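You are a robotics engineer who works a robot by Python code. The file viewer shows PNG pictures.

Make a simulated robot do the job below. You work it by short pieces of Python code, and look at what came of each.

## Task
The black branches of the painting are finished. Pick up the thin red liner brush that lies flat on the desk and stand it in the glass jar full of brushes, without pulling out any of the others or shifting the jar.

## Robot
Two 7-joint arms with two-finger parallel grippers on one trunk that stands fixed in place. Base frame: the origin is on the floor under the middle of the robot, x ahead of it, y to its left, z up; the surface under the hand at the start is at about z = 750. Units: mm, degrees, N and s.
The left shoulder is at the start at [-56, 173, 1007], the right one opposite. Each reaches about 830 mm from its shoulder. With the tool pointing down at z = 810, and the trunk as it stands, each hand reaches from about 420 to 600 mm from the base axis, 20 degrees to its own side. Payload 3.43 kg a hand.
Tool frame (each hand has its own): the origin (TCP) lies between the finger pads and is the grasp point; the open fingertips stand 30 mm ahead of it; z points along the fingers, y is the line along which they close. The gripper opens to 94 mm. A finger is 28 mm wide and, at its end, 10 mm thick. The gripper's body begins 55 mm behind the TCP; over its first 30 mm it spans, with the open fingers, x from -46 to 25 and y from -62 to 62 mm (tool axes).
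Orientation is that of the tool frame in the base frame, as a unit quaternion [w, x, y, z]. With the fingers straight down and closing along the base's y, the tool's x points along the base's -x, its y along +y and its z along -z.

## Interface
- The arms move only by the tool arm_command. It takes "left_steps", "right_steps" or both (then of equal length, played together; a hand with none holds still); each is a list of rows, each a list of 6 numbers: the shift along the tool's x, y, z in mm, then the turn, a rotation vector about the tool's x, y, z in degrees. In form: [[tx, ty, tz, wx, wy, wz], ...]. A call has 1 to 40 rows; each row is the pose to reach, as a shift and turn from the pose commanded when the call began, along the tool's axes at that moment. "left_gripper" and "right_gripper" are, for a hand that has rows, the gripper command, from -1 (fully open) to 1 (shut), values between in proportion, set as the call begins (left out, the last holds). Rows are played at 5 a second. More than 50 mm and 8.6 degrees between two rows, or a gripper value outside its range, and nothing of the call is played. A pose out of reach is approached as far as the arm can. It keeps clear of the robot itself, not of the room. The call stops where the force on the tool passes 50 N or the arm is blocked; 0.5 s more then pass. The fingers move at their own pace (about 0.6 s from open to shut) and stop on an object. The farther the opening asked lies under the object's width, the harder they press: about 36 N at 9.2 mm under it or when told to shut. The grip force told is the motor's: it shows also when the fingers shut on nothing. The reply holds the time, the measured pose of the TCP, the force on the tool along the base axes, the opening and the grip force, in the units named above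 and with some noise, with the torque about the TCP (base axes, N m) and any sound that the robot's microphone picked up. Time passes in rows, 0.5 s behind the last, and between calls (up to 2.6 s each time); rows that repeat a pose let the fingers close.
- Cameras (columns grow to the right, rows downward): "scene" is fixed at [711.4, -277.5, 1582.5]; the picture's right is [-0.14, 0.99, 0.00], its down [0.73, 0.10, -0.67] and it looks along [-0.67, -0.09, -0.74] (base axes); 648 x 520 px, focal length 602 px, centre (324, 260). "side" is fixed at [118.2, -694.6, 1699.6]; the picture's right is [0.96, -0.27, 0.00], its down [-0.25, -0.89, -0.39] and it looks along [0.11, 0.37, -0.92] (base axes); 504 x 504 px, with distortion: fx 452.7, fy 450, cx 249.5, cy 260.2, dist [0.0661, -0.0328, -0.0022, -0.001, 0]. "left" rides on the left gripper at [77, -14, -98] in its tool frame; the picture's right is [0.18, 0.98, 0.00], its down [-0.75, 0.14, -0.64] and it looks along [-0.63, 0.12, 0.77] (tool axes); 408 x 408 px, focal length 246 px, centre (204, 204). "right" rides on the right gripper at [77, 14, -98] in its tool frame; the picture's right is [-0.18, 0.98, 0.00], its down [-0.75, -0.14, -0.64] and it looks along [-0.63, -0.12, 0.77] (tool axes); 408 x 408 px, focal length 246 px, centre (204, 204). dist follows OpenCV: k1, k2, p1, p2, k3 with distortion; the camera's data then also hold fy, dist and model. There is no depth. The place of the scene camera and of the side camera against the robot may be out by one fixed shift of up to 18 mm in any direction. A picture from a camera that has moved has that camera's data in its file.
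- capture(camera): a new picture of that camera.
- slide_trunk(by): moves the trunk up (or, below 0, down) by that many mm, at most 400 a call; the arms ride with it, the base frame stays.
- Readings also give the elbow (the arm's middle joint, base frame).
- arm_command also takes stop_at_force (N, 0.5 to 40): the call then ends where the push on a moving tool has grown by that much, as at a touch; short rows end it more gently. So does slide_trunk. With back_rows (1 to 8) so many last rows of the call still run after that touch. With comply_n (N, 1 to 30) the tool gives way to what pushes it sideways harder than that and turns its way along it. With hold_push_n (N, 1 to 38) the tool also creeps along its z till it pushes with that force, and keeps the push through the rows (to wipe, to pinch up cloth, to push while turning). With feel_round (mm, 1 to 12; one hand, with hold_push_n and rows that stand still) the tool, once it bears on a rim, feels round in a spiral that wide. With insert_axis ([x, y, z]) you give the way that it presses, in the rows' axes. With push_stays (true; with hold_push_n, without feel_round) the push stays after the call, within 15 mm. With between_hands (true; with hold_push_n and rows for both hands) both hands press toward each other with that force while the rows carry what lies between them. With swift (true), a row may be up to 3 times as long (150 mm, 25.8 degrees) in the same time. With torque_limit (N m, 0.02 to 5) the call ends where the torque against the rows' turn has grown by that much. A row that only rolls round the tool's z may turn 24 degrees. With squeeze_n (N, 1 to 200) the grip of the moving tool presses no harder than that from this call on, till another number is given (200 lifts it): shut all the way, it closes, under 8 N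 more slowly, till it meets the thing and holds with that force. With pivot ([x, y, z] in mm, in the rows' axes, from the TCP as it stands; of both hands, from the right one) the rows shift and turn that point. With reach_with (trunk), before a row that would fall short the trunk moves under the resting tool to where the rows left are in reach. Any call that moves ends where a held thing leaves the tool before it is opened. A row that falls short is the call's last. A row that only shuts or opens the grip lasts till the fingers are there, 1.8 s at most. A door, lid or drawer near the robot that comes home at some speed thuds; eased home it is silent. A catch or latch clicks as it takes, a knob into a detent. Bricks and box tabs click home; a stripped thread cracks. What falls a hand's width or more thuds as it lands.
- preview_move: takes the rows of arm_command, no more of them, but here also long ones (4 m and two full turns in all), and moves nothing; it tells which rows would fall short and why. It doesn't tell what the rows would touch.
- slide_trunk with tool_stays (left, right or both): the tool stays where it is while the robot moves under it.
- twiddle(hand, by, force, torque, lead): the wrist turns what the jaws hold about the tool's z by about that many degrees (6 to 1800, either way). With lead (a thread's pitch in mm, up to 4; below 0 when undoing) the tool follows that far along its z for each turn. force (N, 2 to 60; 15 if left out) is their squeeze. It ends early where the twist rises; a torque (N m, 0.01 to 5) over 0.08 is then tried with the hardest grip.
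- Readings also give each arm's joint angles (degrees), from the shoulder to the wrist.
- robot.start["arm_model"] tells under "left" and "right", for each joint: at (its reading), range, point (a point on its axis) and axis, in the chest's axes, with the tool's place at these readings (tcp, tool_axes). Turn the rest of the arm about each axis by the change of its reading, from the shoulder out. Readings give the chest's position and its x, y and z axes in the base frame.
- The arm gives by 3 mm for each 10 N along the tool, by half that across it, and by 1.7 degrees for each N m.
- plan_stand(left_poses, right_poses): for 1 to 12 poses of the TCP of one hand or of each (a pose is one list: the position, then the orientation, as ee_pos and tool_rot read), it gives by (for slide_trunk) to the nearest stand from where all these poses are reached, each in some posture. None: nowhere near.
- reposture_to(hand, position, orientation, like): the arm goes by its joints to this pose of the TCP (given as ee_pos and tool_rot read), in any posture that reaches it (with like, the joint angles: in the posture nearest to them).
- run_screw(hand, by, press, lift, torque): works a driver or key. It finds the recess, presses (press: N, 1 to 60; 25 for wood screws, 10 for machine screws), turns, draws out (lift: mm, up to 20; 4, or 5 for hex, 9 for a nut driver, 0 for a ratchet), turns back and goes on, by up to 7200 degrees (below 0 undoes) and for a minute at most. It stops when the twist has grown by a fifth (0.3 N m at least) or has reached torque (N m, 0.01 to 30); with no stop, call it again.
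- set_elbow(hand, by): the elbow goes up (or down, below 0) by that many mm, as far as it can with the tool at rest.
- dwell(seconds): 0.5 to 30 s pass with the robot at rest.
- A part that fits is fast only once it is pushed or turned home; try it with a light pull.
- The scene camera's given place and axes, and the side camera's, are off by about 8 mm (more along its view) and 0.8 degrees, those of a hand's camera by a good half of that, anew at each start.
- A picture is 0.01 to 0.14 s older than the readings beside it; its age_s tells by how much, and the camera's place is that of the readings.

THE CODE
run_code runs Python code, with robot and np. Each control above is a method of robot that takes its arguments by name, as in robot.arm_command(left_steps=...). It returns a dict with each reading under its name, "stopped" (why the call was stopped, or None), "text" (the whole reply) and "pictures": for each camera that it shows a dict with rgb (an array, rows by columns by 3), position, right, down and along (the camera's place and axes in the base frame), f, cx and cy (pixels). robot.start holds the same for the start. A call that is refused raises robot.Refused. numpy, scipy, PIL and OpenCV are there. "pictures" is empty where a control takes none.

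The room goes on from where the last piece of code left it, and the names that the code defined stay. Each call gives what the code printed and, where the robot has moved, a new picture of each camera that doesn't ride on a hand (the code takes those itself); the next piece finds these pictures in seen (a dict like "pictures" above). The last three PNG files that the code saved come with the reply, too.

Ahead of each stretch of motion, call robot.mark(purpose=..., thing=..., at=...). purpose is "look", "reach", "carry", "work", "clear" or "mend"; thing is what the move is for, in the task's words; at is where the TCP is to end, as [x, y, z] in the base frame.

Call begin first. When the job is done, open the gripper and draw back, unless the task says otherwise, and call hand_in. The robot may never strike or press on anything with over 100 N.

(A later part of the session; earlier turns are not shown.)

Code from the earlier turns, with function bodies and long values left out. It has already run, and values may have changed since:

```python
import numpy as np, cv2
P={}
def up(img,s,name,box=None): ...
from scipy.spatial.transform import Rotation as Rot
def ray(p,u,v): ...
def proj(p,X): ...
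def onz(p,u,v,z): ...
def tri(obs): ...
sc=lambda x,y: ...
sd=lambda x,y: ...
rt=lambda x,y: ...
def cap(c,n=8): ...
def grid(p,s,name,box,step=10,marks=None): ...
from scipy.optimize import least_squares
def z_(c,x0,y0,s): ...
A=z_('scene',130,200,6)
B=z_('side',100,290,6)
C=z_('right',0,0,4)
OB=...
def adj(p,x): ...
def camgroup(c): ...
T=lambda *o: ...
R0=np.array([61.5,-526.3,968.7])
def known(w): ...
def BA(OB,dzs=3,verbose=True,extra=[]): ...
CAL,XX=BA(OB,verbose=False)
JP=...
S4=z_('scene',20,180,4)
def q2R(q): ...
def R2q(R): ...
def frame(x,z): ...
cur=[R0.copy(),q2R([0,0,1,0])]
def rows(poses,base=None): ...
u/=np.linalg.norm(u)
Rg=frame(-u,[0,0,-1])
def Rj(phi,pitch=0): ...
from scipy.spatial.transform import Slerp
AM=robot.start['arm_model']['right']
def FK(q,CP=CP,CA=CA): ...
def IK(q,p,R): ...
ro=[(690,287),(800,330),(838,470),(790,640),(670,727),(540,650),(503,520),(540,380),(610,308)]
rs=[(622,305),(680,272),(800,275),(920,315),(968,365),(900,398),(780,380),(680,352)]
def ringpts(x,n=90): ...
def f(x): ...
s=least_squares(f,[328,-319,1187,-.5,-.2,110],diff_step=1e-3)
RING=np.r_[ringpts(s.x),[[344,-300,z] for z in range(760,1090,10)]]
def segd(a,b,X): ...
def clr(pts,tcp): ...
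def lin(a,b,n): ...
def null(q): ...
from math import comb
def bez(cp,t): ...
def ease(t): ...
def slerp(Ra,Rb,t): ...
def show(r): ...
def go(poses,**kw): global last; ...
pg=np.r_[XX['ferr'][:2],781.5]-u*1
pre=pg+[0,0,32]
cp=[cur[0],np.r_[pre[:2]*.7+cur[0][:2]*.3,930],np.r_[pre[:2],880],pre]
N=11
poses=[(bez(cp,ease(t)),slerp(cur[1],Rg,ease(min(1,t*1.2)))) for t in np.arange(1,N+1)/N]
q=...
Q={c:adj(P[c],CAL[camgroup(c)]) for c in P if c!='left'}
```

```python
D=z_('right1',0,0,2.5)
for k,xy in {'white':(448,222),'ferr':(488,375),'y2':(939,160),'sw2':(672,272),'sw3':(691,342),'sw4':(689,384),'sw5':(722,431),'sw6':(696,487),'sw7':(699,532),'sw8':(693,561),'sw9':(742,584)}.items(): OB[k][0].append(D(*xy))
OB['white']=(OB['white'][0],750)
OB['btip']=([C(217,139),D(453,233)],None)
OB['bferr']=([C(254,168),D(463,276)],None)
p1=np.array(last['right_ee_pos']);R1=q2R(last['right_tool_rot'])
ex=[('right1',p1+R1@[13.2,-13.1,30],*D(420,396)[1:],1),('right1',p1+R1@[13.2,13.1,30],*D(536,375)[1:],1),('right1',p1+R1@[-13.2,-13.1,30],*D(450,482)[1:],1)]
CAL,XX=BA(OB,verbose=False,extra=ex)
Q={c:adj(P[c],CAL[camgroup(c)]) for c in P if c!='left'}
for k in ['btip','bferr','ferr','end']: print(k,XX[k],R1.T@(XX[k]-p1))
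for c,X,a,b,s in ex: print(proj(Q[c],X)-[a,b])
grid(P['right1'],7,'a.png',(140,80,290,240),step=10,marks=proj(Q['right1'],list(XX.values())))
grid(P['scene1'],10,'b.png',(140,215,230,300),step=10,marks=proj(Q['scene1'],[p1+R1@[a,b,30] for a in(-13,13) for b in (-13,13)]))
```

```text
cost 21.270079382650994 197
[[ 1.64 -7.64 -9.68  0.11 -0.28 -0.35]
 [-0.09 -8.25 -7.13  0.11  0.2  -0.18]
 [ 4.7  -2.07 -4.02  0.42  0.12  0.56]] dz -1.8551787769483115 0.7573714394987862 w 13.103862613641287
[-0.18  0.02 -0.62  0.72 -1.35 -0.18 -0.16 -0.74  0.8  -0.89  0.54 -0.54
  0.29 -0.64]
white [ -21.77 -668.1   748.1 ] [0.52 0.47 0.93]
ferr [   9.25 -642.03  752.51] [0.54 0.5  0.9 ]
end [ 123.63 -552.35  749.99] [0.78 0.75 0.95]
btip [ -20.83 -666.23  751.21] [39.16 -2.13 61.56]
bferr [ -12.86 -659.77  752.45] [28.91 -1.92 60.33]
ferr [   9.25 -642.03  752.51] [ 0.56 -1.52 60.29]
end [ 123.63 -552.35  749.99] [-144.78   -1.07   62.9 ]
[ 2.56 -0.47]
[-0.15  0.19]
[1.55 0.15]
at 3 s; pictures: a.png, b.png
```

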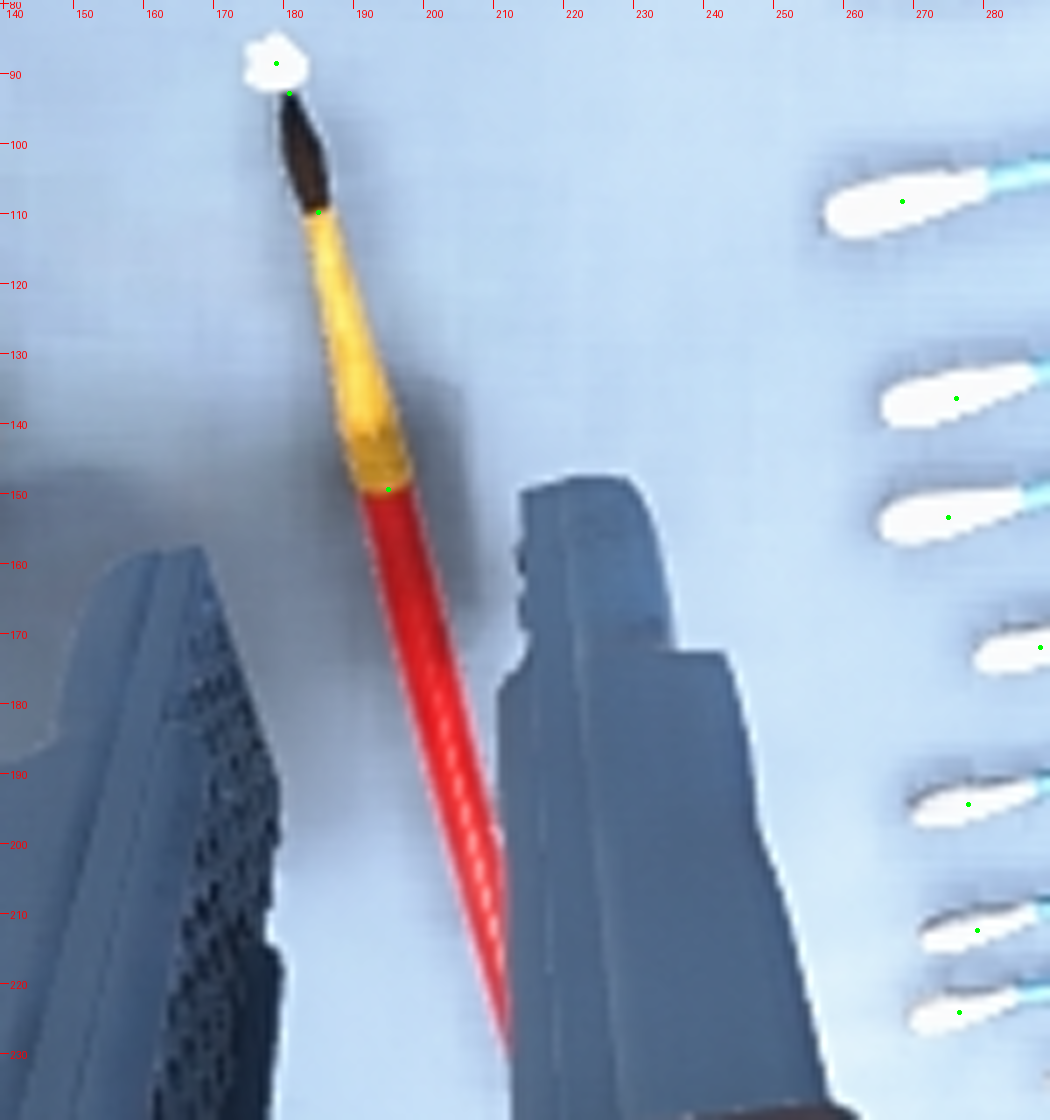

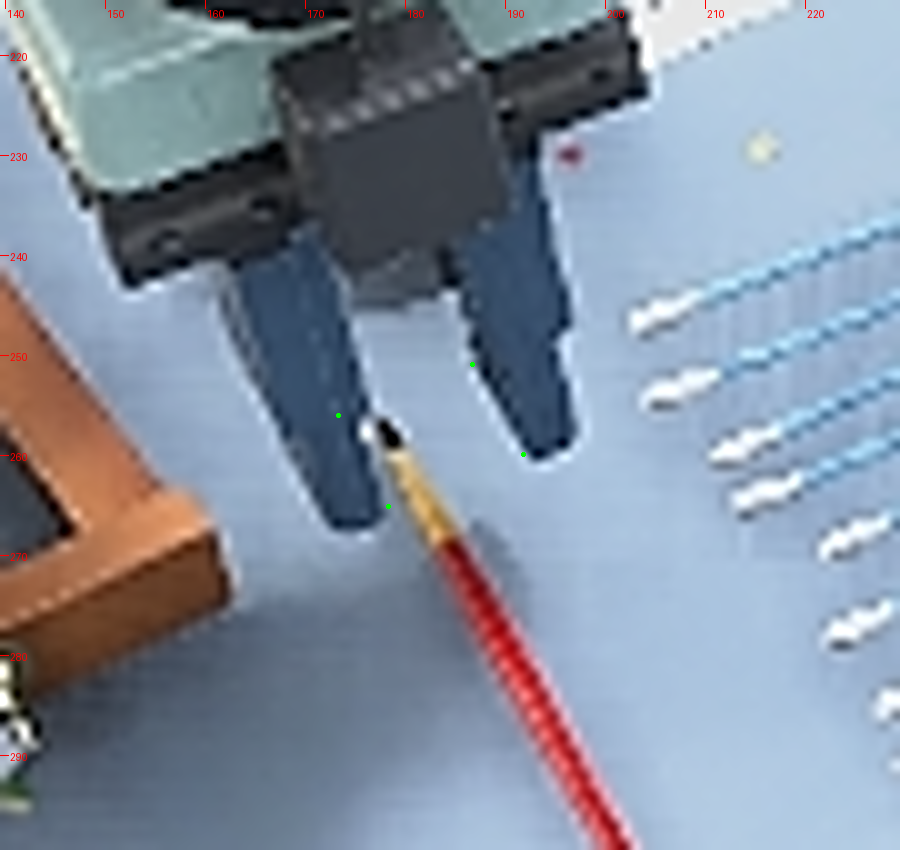

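```python
b=cur[0]+Rg@[0.5,-1,0]
zs=[810,805,800,795,790,786,783.5,782,781,780,779.2,778.6]
poses=[(np.r_[b[:2],z],Rg) for z in zs]
robot.mark(purpose='reach',thing='thin red liner brush',at=[float(x) for x in poses[-1][0]])
r=go(poses,stop_at_force=3)
p=cap('right',3);grid(p,5,'a.png',(110,70,310,260))
```

```text
stopped stopped in row 12 (right hand): the force on the tool changed by as much as was asked; the commanded pose now lies on the row's line, as far along as the tool got
clock: 6.0
right_ee_pos: [9.5, -642.1, 781.1]
right_tool_rot: [0.0, -0.325, 0.946, 0.001]
right_wrist_force: [-0.2, -1.7, -0.5]
right_wrist_torque: [0.01, 0.01, 0.0]
right_width: 26.3
right_grip_force: 0.3
right_joint angles: [71.7, 27.4, -12.9, 94.1, 17.8, 39.5, -133.5]
right_elbow: [20.9, -428.9, 1196.7]
right joints allow a turn about the tool's z of: [340.0, -90.0]
trunk travel left (down, up): [-284.0, 51.0]
chest position: [-86.7, -0.5, 1012.1]
chest axes: [[0.9902, 0.0, -0.1396], [0.0, 1.0, 0.0], [0.1396, 0.0, 0.9902]]
stopped in row 12 (right hand): the force on the tool changed by as much as was asked; the commanded pose now lies on the row's line, as far along as the tool got
at 6 s; pictures: scene, side, a.png
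```

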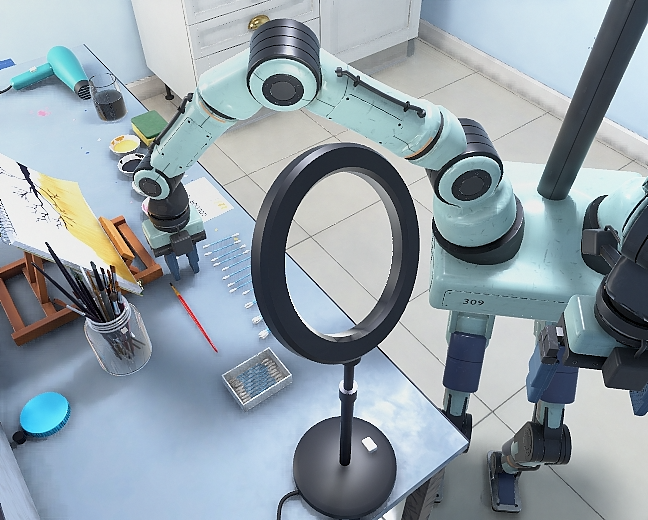

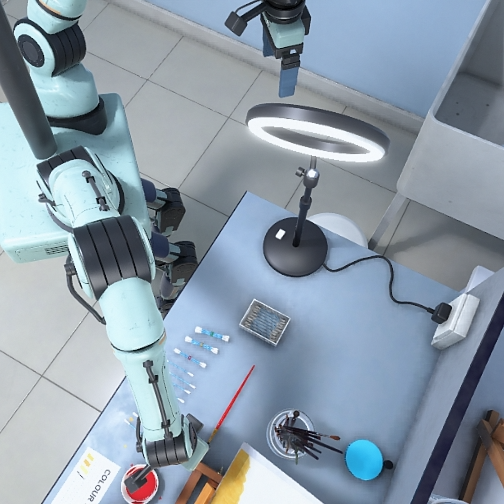

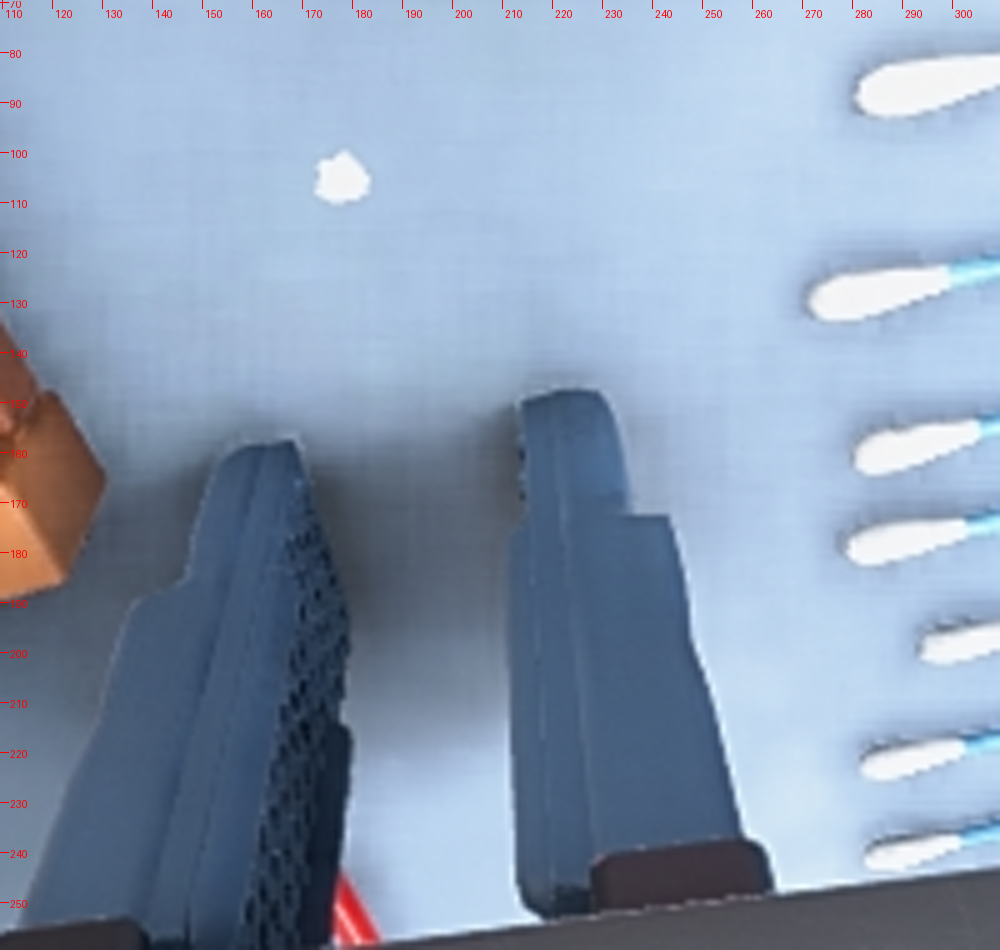

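```python
P['right2']=cap('right',4);P['scene2']=cap('scene',4);P['side2']=cap('side',4)
Q={c:adj(P[c],CAL[camgroup(c)]) for c in P if c!='left'}
grid(P['scene2'],7,'a.png',(110,230,260,380))
grid(P['side2'],7,'b.png',(160,345,310,495))
grid(P['right2'],2.5,'c.png',(0,0,408,408),step=20,marks=proj(Q['right2'],list(XX.values())))
```

```text
at 6 s; pictures: a.png, b.png, c.png
```

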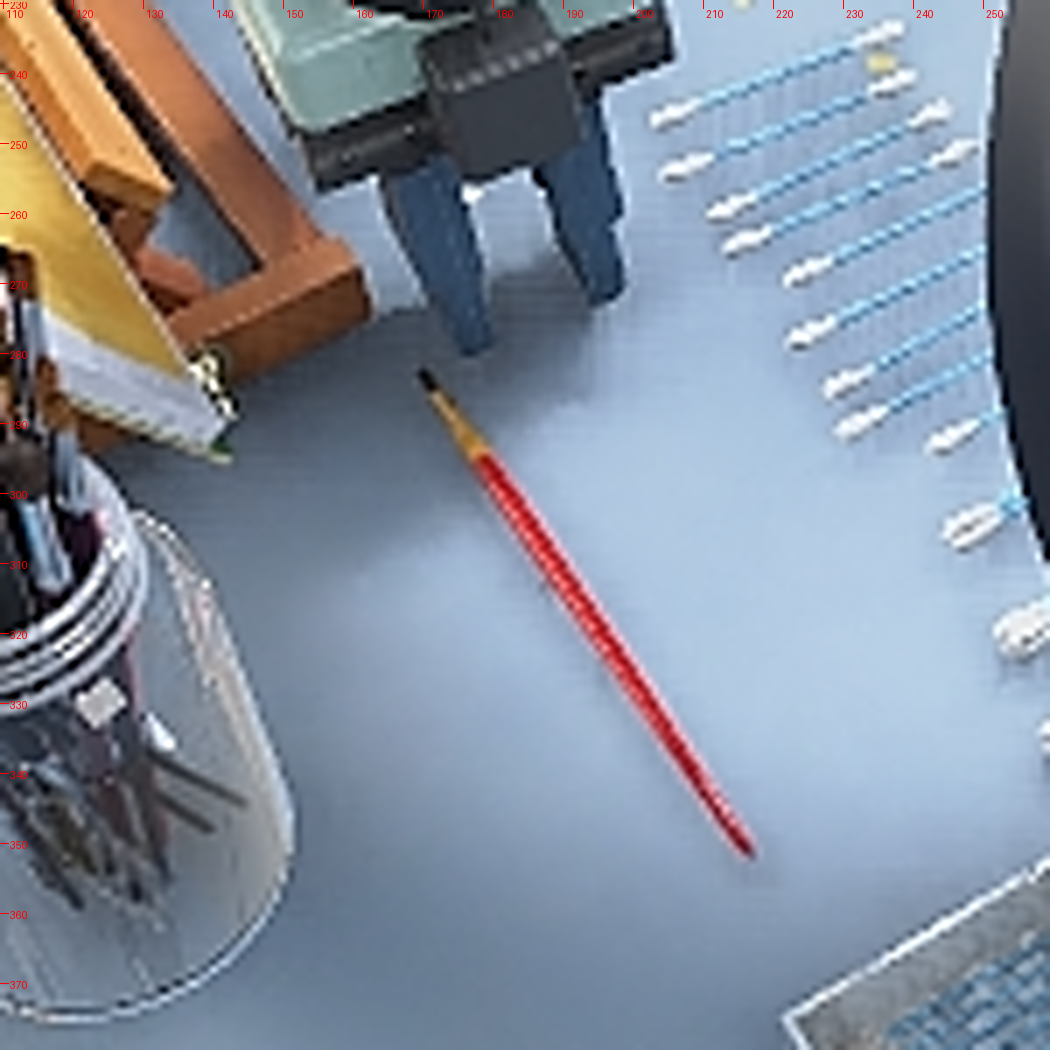

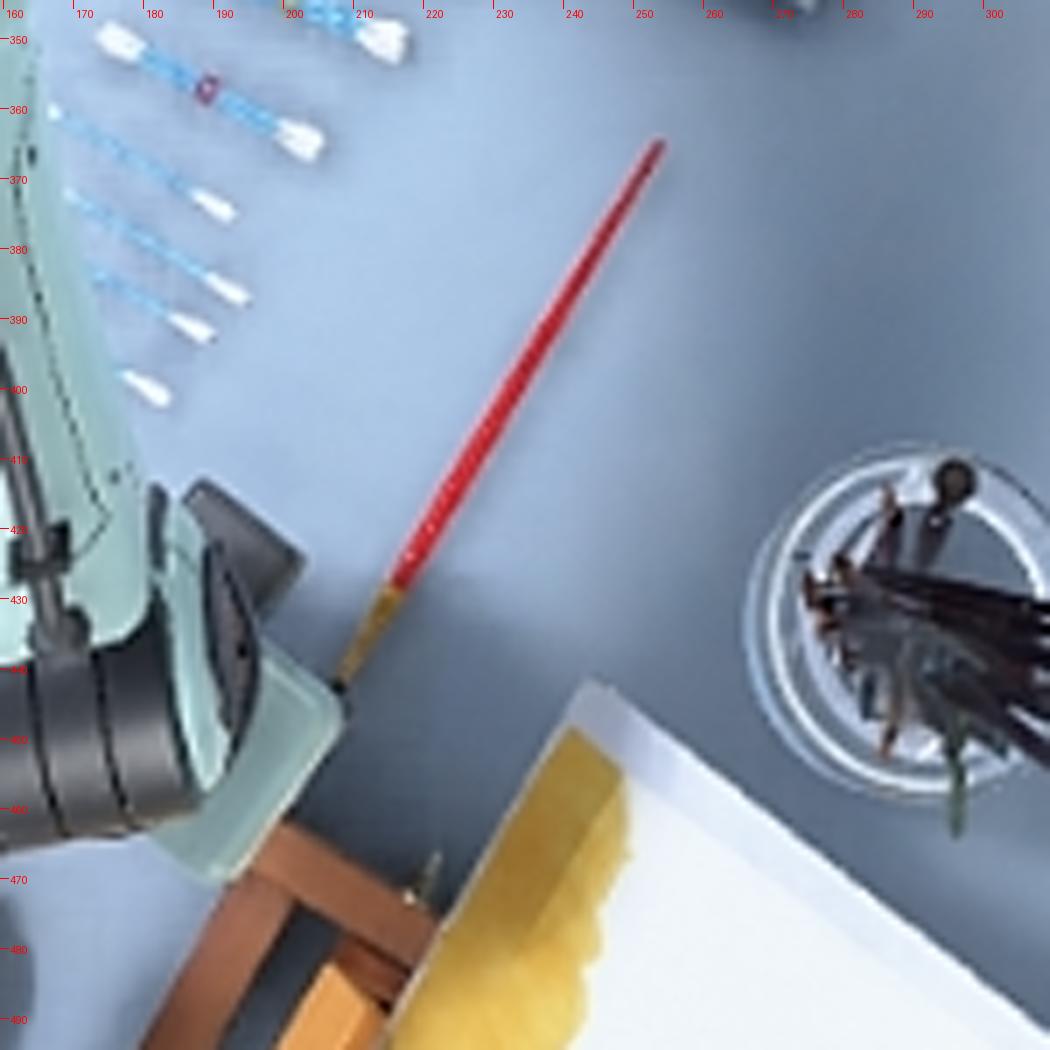

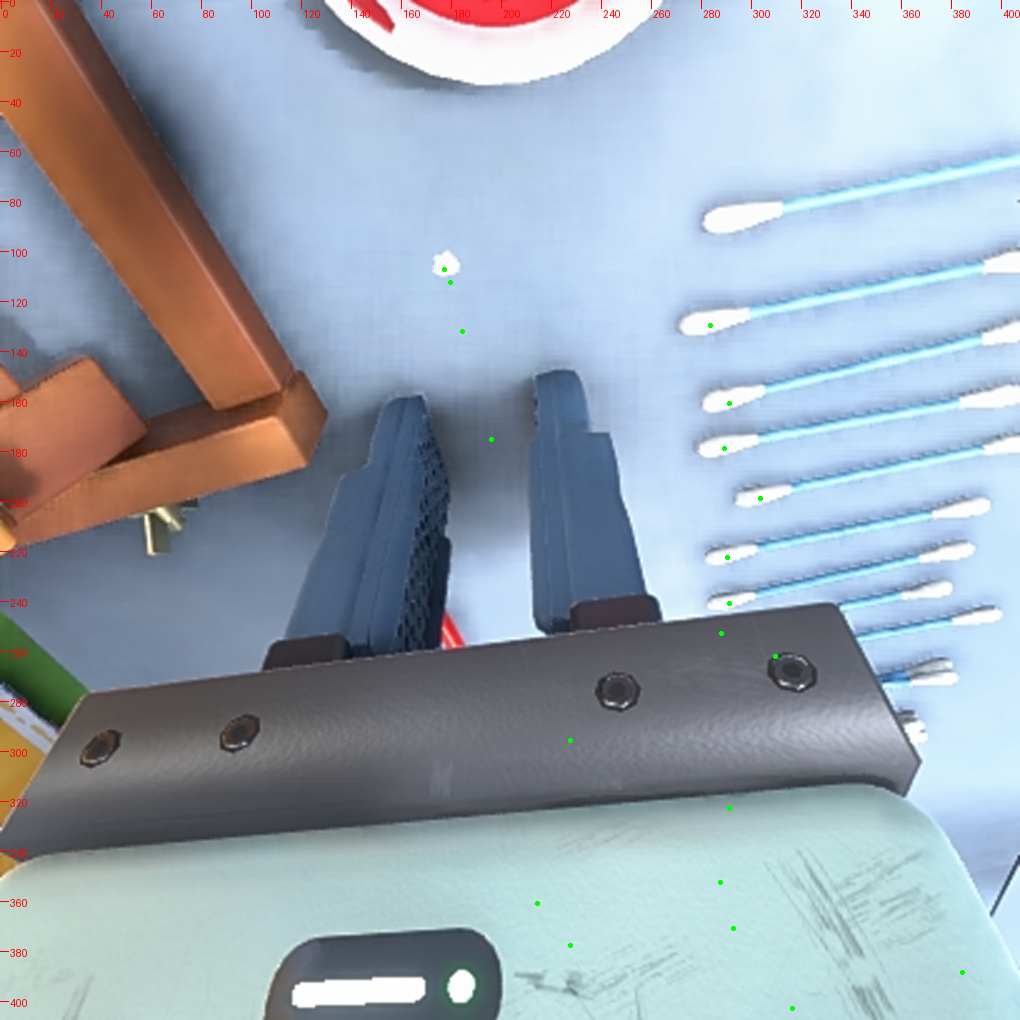

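```python
E=z_('scene2',110,230,7);F=z_('side2',160,345,7);D2=z_('right2',0,0,2.5)
for k,xy in {'white':(446,264),'sw2':(711,322),'sw3':(730,398),'sw4':(725,444),'sw5':(761,496),'sw6':(728,554),'sw7':(729,600)}.items(): OB[k][0].append(D2(*xy))
OB['ferr']=(OB['ferr'][0],753.2)
OB['ferr2']=([E(481,457),F(393,589)],753.2);OB['end2']=([E(752,856),F(661,141)],752)
OB['bferr2']=([E(433,391),F(340,683)],753)
CAL,XX=BA(OB,verbose=False,extra=ex,dzs=1)
Q={c:adj(P[c],CAL[camgroup(c)]) for c in P if c!='left'}
u2=XX['end2']-XX['ferr2'];print(XX['ferr2'],XX['end2'],XX['bferr2'],np.linalg.norm(u2));u2[2]=0;u2/=np.linalg.norm(u2)
Rg2=frame(-u2,[0,0,-1]);pg2=np.r_[XX['ferr2'][:2],781]
print(u2,np.degrees(np.arctan2(u2[1],u2[0])),np.degrees(np.arctan2(u[1],u[0])))
def plane(c,a,b):
    o,d1=ray(Q[c],*a[1:]);_,d2=ray(Q[c],*b[1:]);n=np.cross(d1,d2);n/=np.linalg.norm(n);return n,n@o
n1,c1=plane('scene',S4(0,250),S4(490,440));n2,c2=plane('side',B(855,930),B(1200,1215))
for z in (800,815,835,860,900,950):
    X=np.linalg.solve([n1,n2,[0,0,1]],[c1,c2,z]);print('canvas side edge',X,Rg2.T@(X-pg2))
X=T(A(72,538),B(864,910),C(367,703))[0];print('corner',X,Rg2.T@(X-pg2))
X=T(A(75,568),C(378,688))[0];print('green',X,Rg2.T@(X-pg2))
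X=T(A(60,495),B(715,1090),C(240,485),D(205,452))[0];print('nut',X,Rg2.T@(X-pg2))
X=T(*JP['easel'])[0];print('easel',X,Rg2.T@(X-pg2))
p2=np.array(last['right_ee_pos']);R2=q2R(last['right_tool_rot'])
for z in (836,860,880): print('body',R2.T@(onz(Q['side2'],*F(345,715)[1:],z)-p2),R2.T@(onz(Q['side2'],*F(230,883)[1:],z)-p2))
bx=lambda p,R:[p+R@[a,b,c] for a in(-30,25) for b in(-52,52) for c in(-55,-100)]
grid(P['scene2'],7,'a.png',(100,180,250,330),marks=proj(Q['scene2'],bx(p2,R2)))
grid(P['side2'],7,'b.png',(130,354,280,504),marks=proj(Q['side2'],bx(p2,R2)+bx(pg2,Rg2)))
```

```text
cost 31.87300938174085 226
[[  1.92  -6.67 -10.21   0.2   -0.27  -0.51]
 [  1.63  -8.74  -8.03   0.11   0.05  -0.24]
 [  4.47  -1.42  -4.58   0.61   0.25   0.5 ]] dz -1.9129872094707019 0.685050602383814 w 13.113800960356519
[ 0.02 -0.28 -0.62  0.51 -1.91 -0.1  -0.47 -0.75  0.74 -0.84  0.53 -0.5
  0.64 -0.26]
white [ -22.34 -668.21  747.83] [0.51 0.4  0.87]
ferr [   8.96 -641.97  752.13] [0.56 0.49 0.9 ]
end [ 123.17 -551.9   749.86] [0.77 0.72 0.9 ]
[  70.19 -634.22  751.49] [ 177.38 -533.73  749.89] [  50.24 -653.75  751.2 ] 146.93549091394672
[0.73 0.68 0.  ] 43.15442169773553 38.084636483594835
canvas side edge [ 107.69 -669.31  800.  ] [ -3.36 -51.24 -19.  ]
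canvas side edge [ 114.43 -678.2   815.  ] [ -2.2  -62.34 -34.  ]
canvas side edge [ 123.41 -690.05  835.  ] [ -0.65 -77.13 -54.  ]
canvas side edge [ 134.65 -704.86  860.  ] [  1.29 -95.62 -79.  ]
canvas side edge [ 152.62 -728.56  900.  ] [   4.39 -125.2  -119.  ]
canvas side edge [ 175.09 -758.18  950.  ] [   8.26 -162.18 -169.  ]
corner [ 117.  -671.4  815.3] [ -8.72 -59.14 -34.3 ]
green [ 118.3 -672.2  804.2] [ -9.12 -60.61 -23.2 ]
nut [  61.  -706.7  764.2] [ 56.28 -46.59  16.8 ]
easel [  24.5 -679.1  769.4] [64.03 -1.49 11.6 ]
body [-23.05 -46.02 -54.97] [ 23.52 -46.89 -55.  ]
body [-24.04 -47.64 -78.97] [ 21.25 -48.49 -79.01]
body [-24.87 -48.98 -98.98] [ 19.36 -49.81 -99.01]
at 6 s; pictures: a.png, b.png
```

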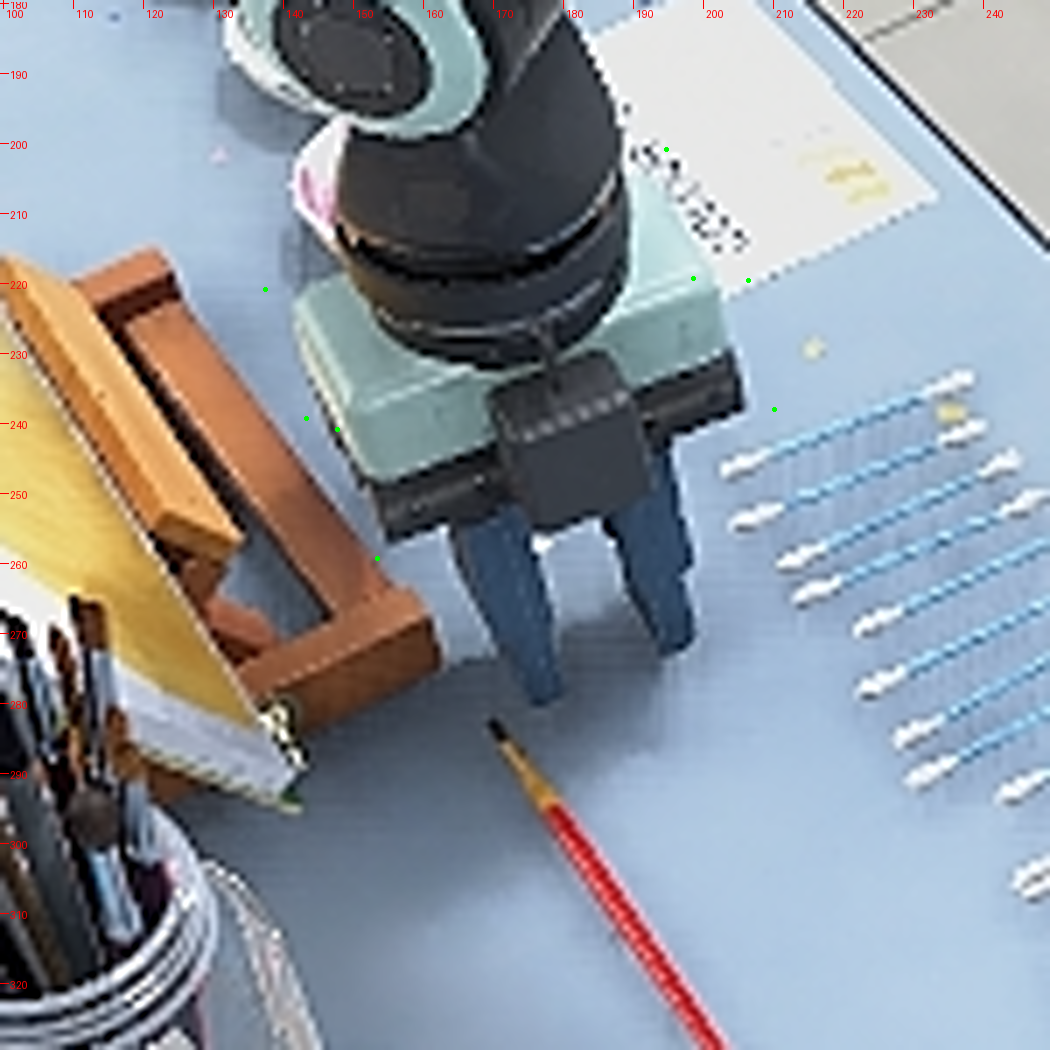

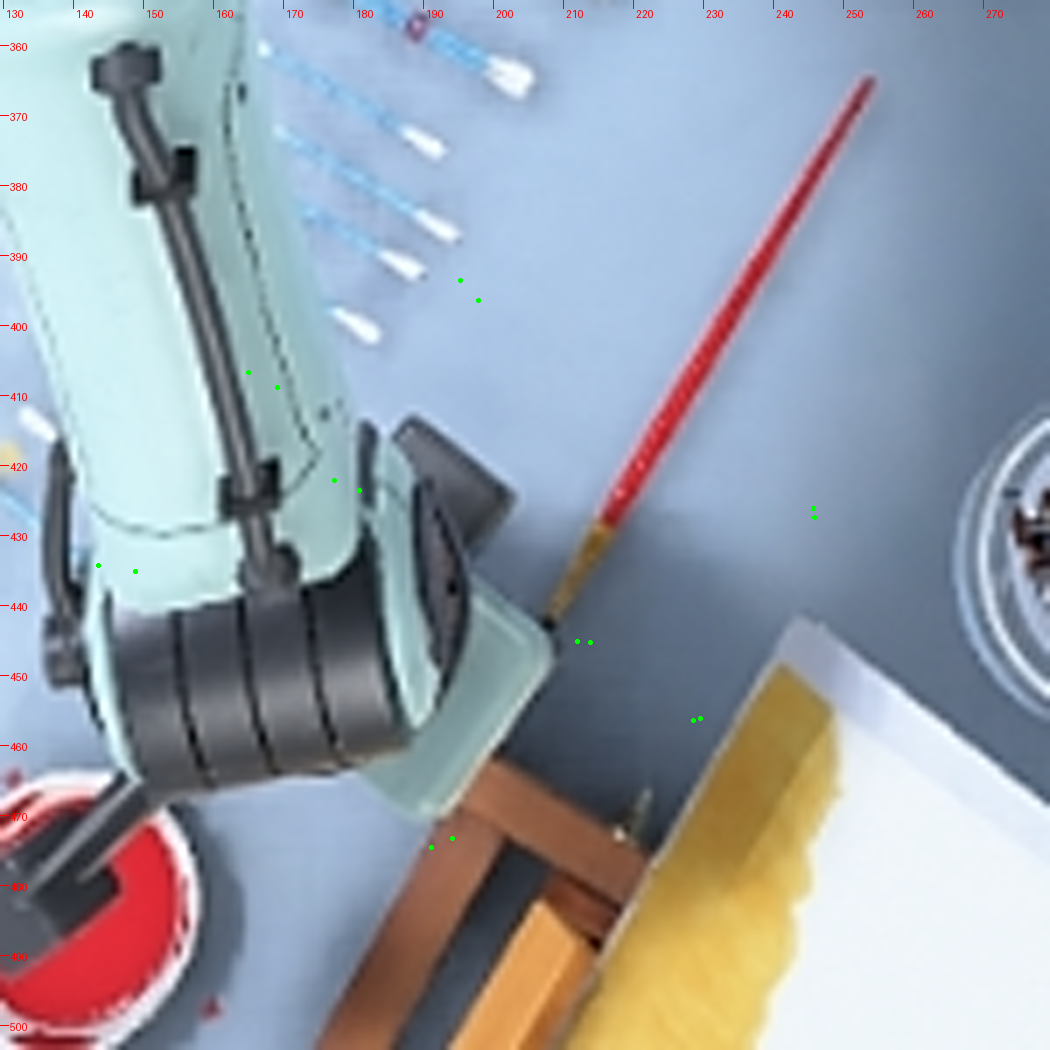

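```python
pre2=pg2+[0,0,13]
cp=[cur[0],cur[0]+[0,0,30],pre2+[0,0,20],pre2];N=7
poses=[(bez(cp,ease(t)),slerp(cur[1],Rg2,ease(t))) for t in np.arange(1,N+1)/N]
robot.mark(purpose='mend',thing='thin red liner brush',at=[float(x) for x in pre2])
r=go(poses)
def look(n):
    global Q
    for c in('right','scene','side'):P[c+str(n)]=cap(c,4)
    Q={c:adj(P[c],CAL[camgroup(c)]) for c in P if c!='left'}
    return np.array(last['right_ee_pos']),q2R(last['right_tool_rot'])
p3,R3=look(3)
grid(P['right3'],5,'a.png',(110,70,310,260),marks=proj(Q['right3'],[np.r_[(p3+R3@[a,0,0])[:2],752] for a in(-40,-13,0,13,40)]))
```

```text
stopped None
clock: 7.7
right_ee_pos: [69.7, -635.0, 791.3]
right_tool_rot: [0.0, -0.367, 0.93, 0.001]
right_wrist_force: [0.0, -0.3, 0.7]
right_wrist_torque: [0.05, 0.01, 0.02]
right_width: 26.2
right_grip_force: 0.0
right_joint angles: [64.1, 26.0, -13.0, 92.9, 12.6, 40.9, -127.2]
right_elbow: [40.1, -416.2, 1199.9]
right joints allow a turn about the tool's z of: [330.0, -100.0]
trunk travel left (down, up): [-284.0, 51.0]
chest position: [-86.7, -0.5, 1012.1]
chest axes: [[0.9902, 0.0, -0.1396], [0.0, 1.0, 0.0], [0.1396, 0.0, 0.9902]]
at 8 s; pictures: scene, side, a.png
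```

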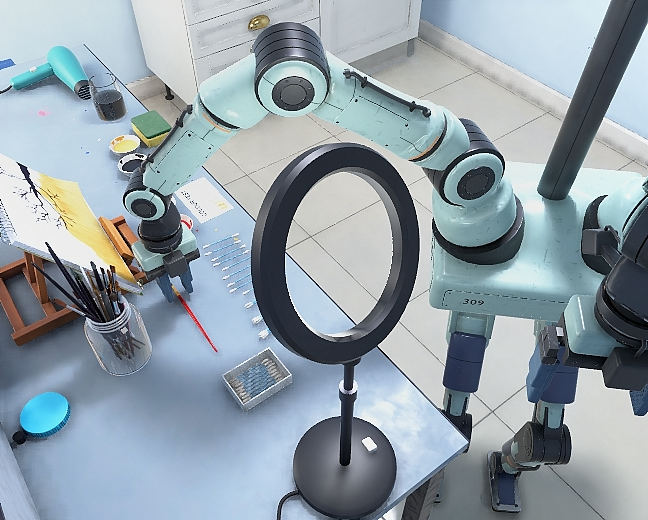

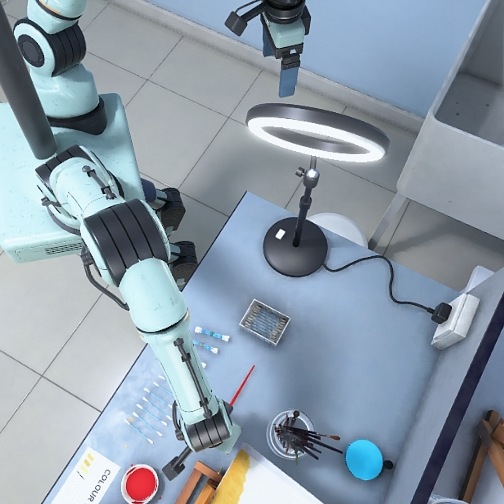

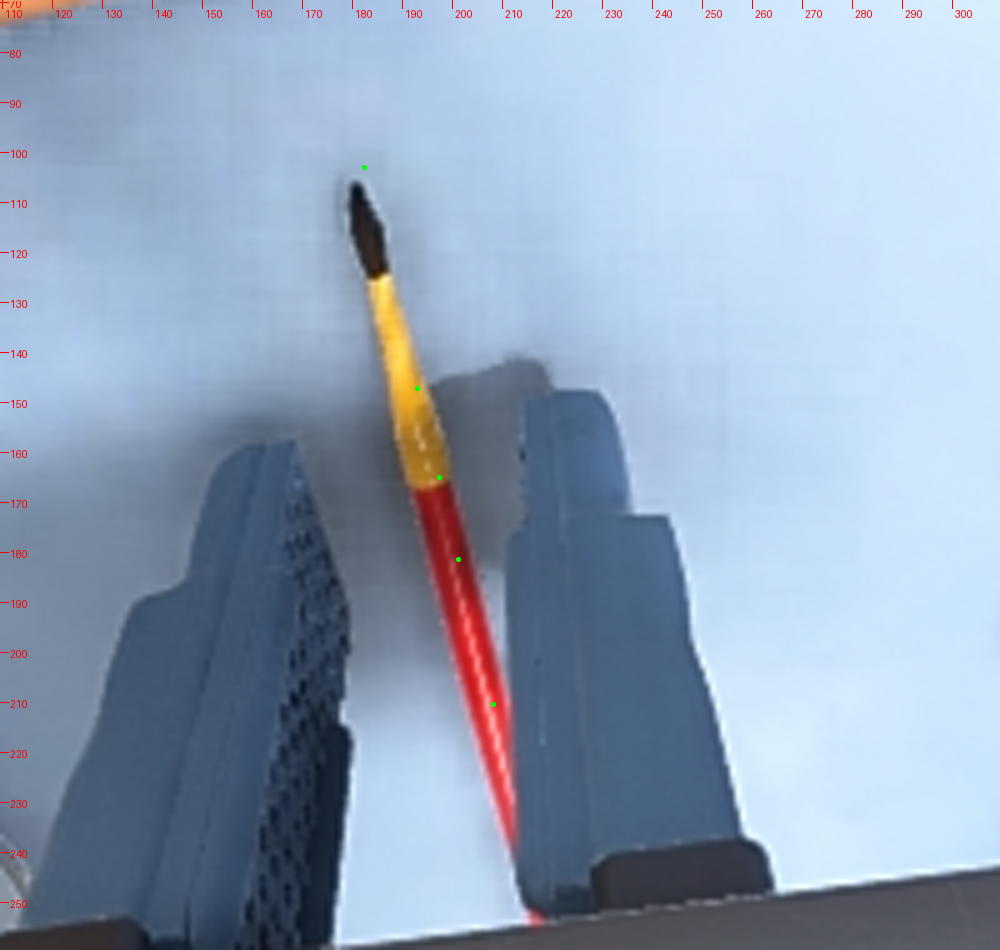

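```python
cur[:]=[p3.copy(),Rg2]
b=cur[0]+Rg2@[0,-0.5,0]
poses=[(np.r_[b[:2],z],Rg2) for z in (788,784.5,782.3,781.2,780.6)]
robot.mark(purpose='reach',thing='thin red liner brush',at=[float(x) for x in poses[-1][0]])
r=go(poses,stop_at_force=4)
p4,R4=look(4)
grid(P['right4'],5,'a.png',(110,70,310,260),marks=proj(Q['right4'],[np.r_[(p4+R4@[a,0,0])[:2],752] for a in(-40,-13,0,13,40)]))
```

```text
stopped None
clock: 9.0
right_ee_pos: [71.4, -635.3, 781.7]
right_tool_rot: [0.0, -0.367, 0.93, 0.001]
right_wrist_force: [-0.5, 0.3, -0.9]
right_wrist_torque: [-0.04, 0.0, 0.0]
right_width: 26.2
right_grip_force: 0.0
right_joint angles: [64.2, 27.4, -12.7, 92.6, 13.0, 39.9, -127.3]
right_elbow: [41.1, -419.3, 1193.4]
right joints allow a turn about the tool's z of: [330.0, -100.0]
trunk travel left (down, up): [-284.0, 51.0]
chest position: [-86.7, -0.5, 1012.2]
chest axes: [[0.9902, 0.0, -0.1396], [0.0, 1.0, 0.0001], [0.1396, -0.0001, 0.9902]]
at 9 s; pictures: scene, side, a.png
```

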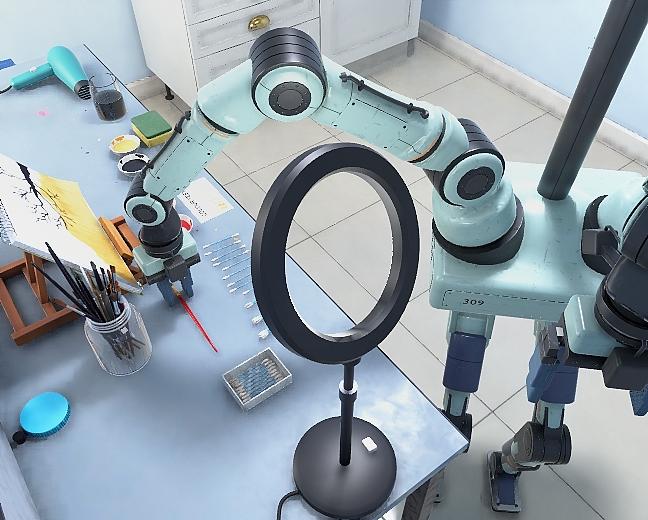

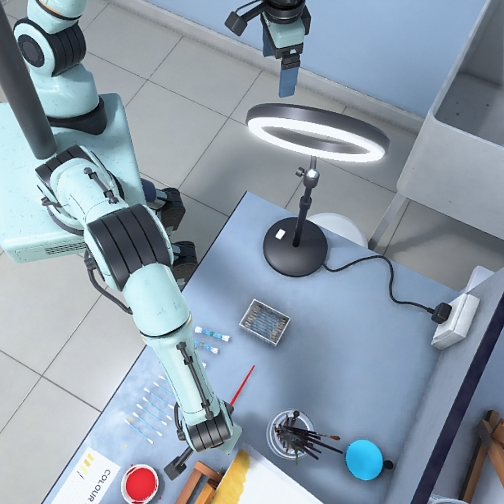

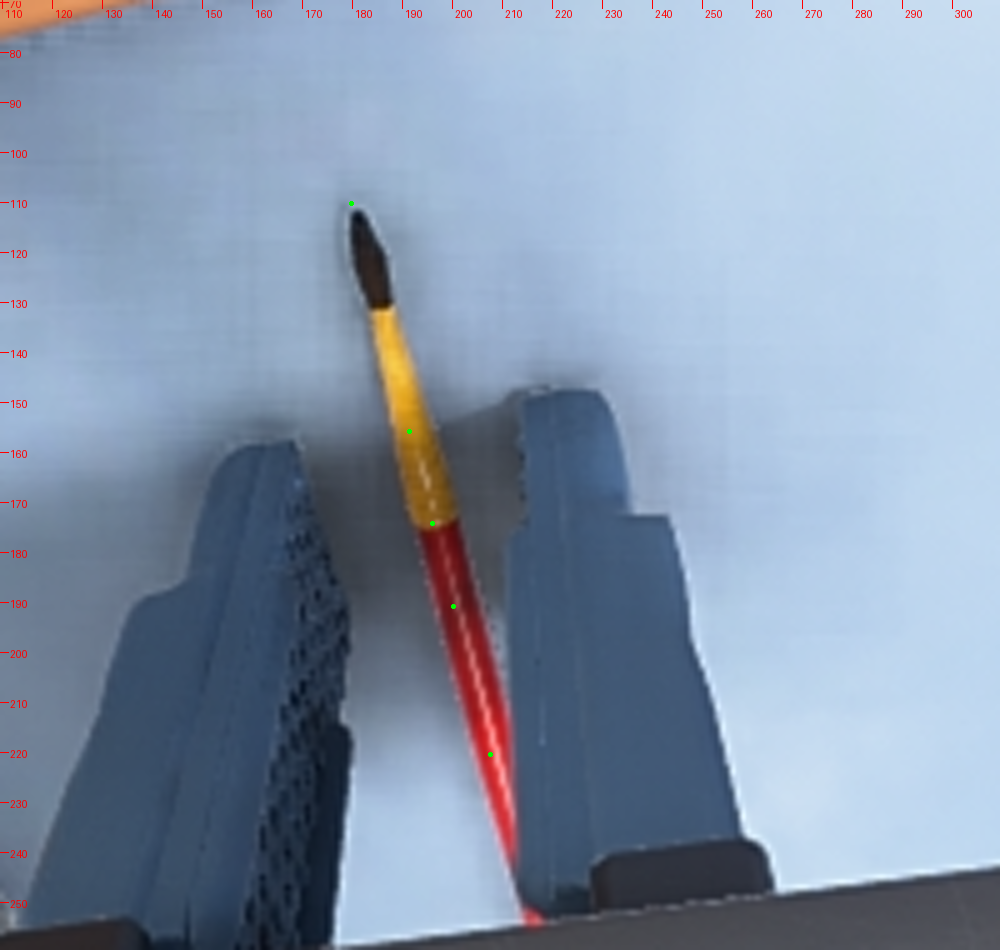

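```python
print(FK([71.7,27.4,-12.9,94.1,17.8,39.5,-133.5])[0],FK(last['right_joint angles'])[0])
b=cur[0]+[0,0,-1.8]
robot.mark(purpose='reach',thing='thin red liner brush',at=[float(x) for x in b])
r=go([(b,Rg2)])
r=go([(b,Rg2)],right_gripper=1,squeeze_n=16)
p5,R5=look(5)
grid(P['right5'],5,'a.png',(110,70,310,260))
```

```text
[   9.37 -642.82  780.3 ] [  70.15 -635.68  781.92]
stopped None
clock: 9.7
right_ee_pos: [70.4, -634.9, 781.0]
right_tool_rot: [0.0, -0.367, 0.93, 0.001]
right_wrist_force: [-0.5, 0.4, 0.3]
right_wrist_torque: [0.0, -0.01, 0.02]
right_width: 26.2
right_grip_force: 0.1
right_joint angles: [64.3, 27.6, -12.6, 92.5, 13.0, 39.7, -127.4]
right_elbow: [42.2, -424.3, 1194.9]
right joints allow a turn about the tool's z of: [330.0, -100.0]
trunk travel left (down, up): [-284.0, 51.0]
chest position: [-86.7, -0.5, 1012.2]
chest axes: [[0.9902, 0.0, -0.1396], [0.0, 1.0, 0.0], [0.1396, 0.0, 0.9902]]
stopped None
clock: 11.4
right_ee_pos: [71.1, -635.1, 781.0]
right_tool_rot: [0.0, -0.369, 0.93, 0.001]
right_wrist_force: [0.1, -0.4, -0.2]
right_mean force: [0.0, 0.04, -0.11]
right_wrist_torque: [0.04, 0.0, 0.02]
right_width: 4.6
right_grip_force: 15.9
right_joint angles: [64.3, 27.5, -12.6, 92.8, 13.0, 39.5, -127.6]
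right_elbow: [40.1, -423.1, 1190.0]
right joints allow a turn about the tool's z of: [330.0, -100.0]
trunk travel left (down, up): [-284.0, 51.0]
chest position: [-86.7, -0.5, 1012.2]
chest axes: [[0.9902, 0.0, -0.1396], [0.0, 1.0, 0.0], [0.1396, 0.0, 0.9902]]
at 11 s; pictures: scene, side, a.png
```

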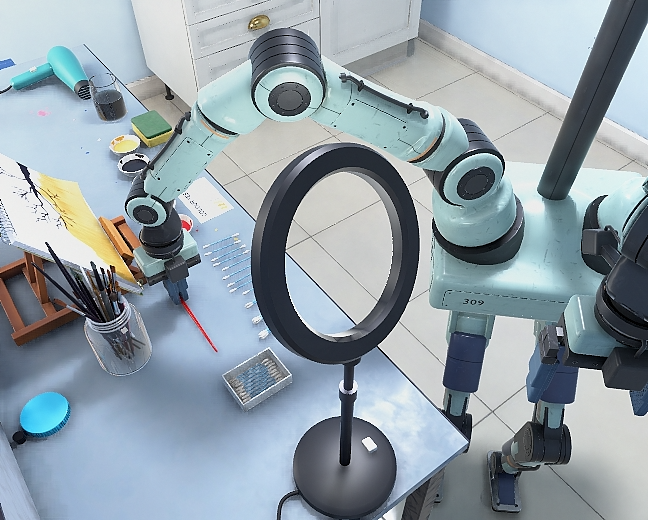

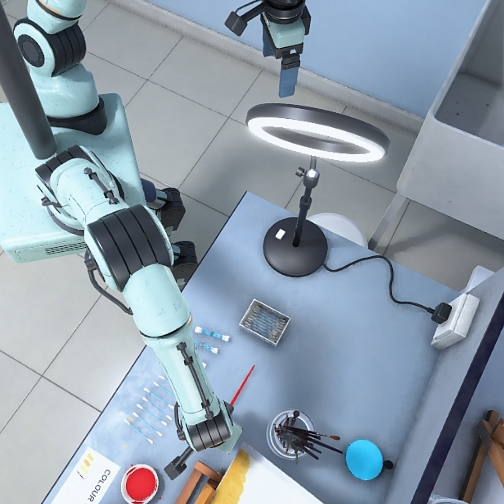

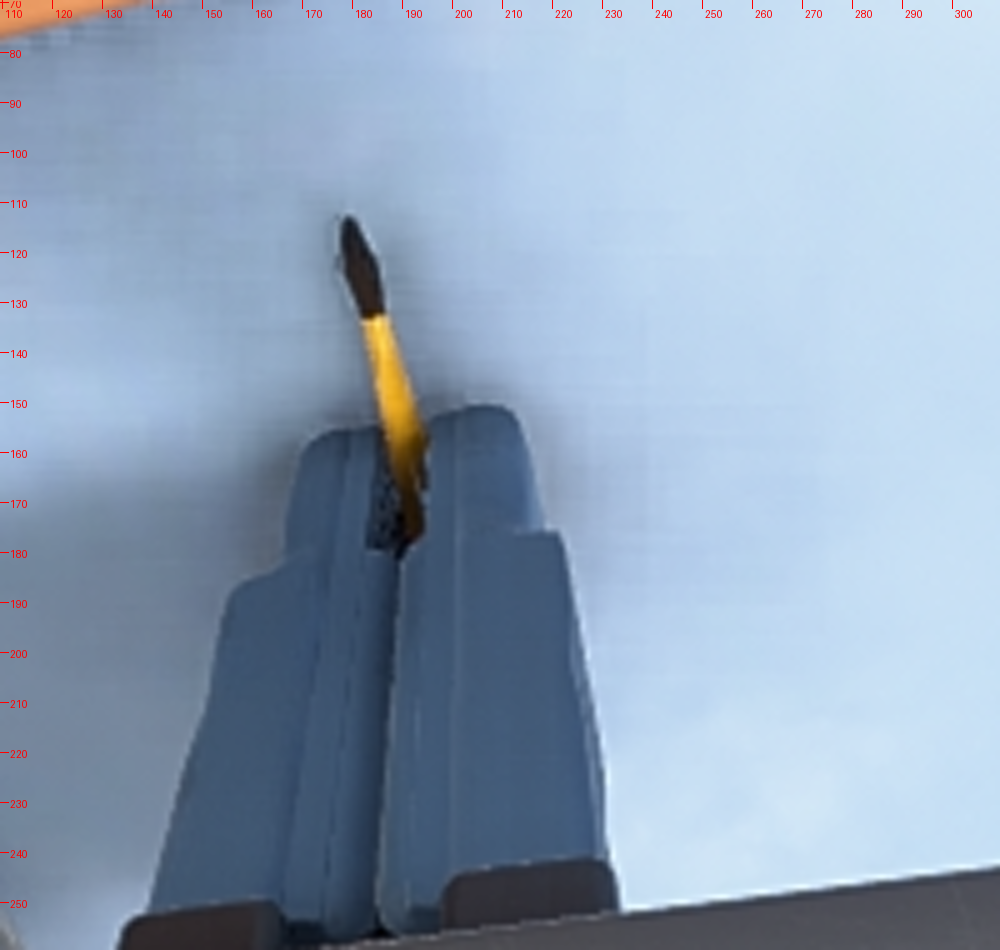

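```python
cur[0]=np.array([70.8,-635.1,780.6])
e=cur[0]+[0,8,55];cp=[cur[0],cur[0]+[0,0,25],e];N=5
robot.mark(purpose='carry',thing='thin red liner brush',at=[float(x) for x in e])
r=go([(bez(cp,ease(t)),Rg2) for t in np.arange(1,N+1)/N])
p6,R6=look(6)
grid(P['right6'],5,'a.png',(110,70,310,260))
grid(P['scene6'],8,'b.png',(120,230,240,360),marks=proj(Q['scene6'],[p6+R6@[a,0,28.5] for a in(-146,-100,-50,-13)]))
grid(P['side6'],8,'c.png',(180,340,300,460),marks=proj(Q['side6'],[p6+R6@[a,0,28.5] for a in(-146,-100,-50,-13)]))
```

```text
stopped None
clock: 12.9
right_ee_pos: [71.5, -627.9, 834.9]
right_tool_rot: [0.0, -0.368, 0.93, 0.001]
right_wrist_force: [-0.2, -0.1, -0.7]
right_wrist_torque: [0.0, -0.03, 0.01]
right_width: 4.9
right_grip_force: 15.6
right_joint angles: [62.8, 19.9, -13.7, 94.7, 10.3, 44.9, -125.5]
right_elbow: [35.1, -396.7, 1224.5]
right joints allow a turn about the tool's z of: [330.0, -50.0]
trunk travel left (down, up): [-284.0, 51.0]
chest position: [-86.7, -0.5, 1012.2]
chest axes: [[0.9902, 0.0, -0.1396], [0.0, 1.0, 0.0], [0.1396, 0.0, 0.9902]]
at 13 s; pictures: scene, side, a.png, b.png, c.png
```

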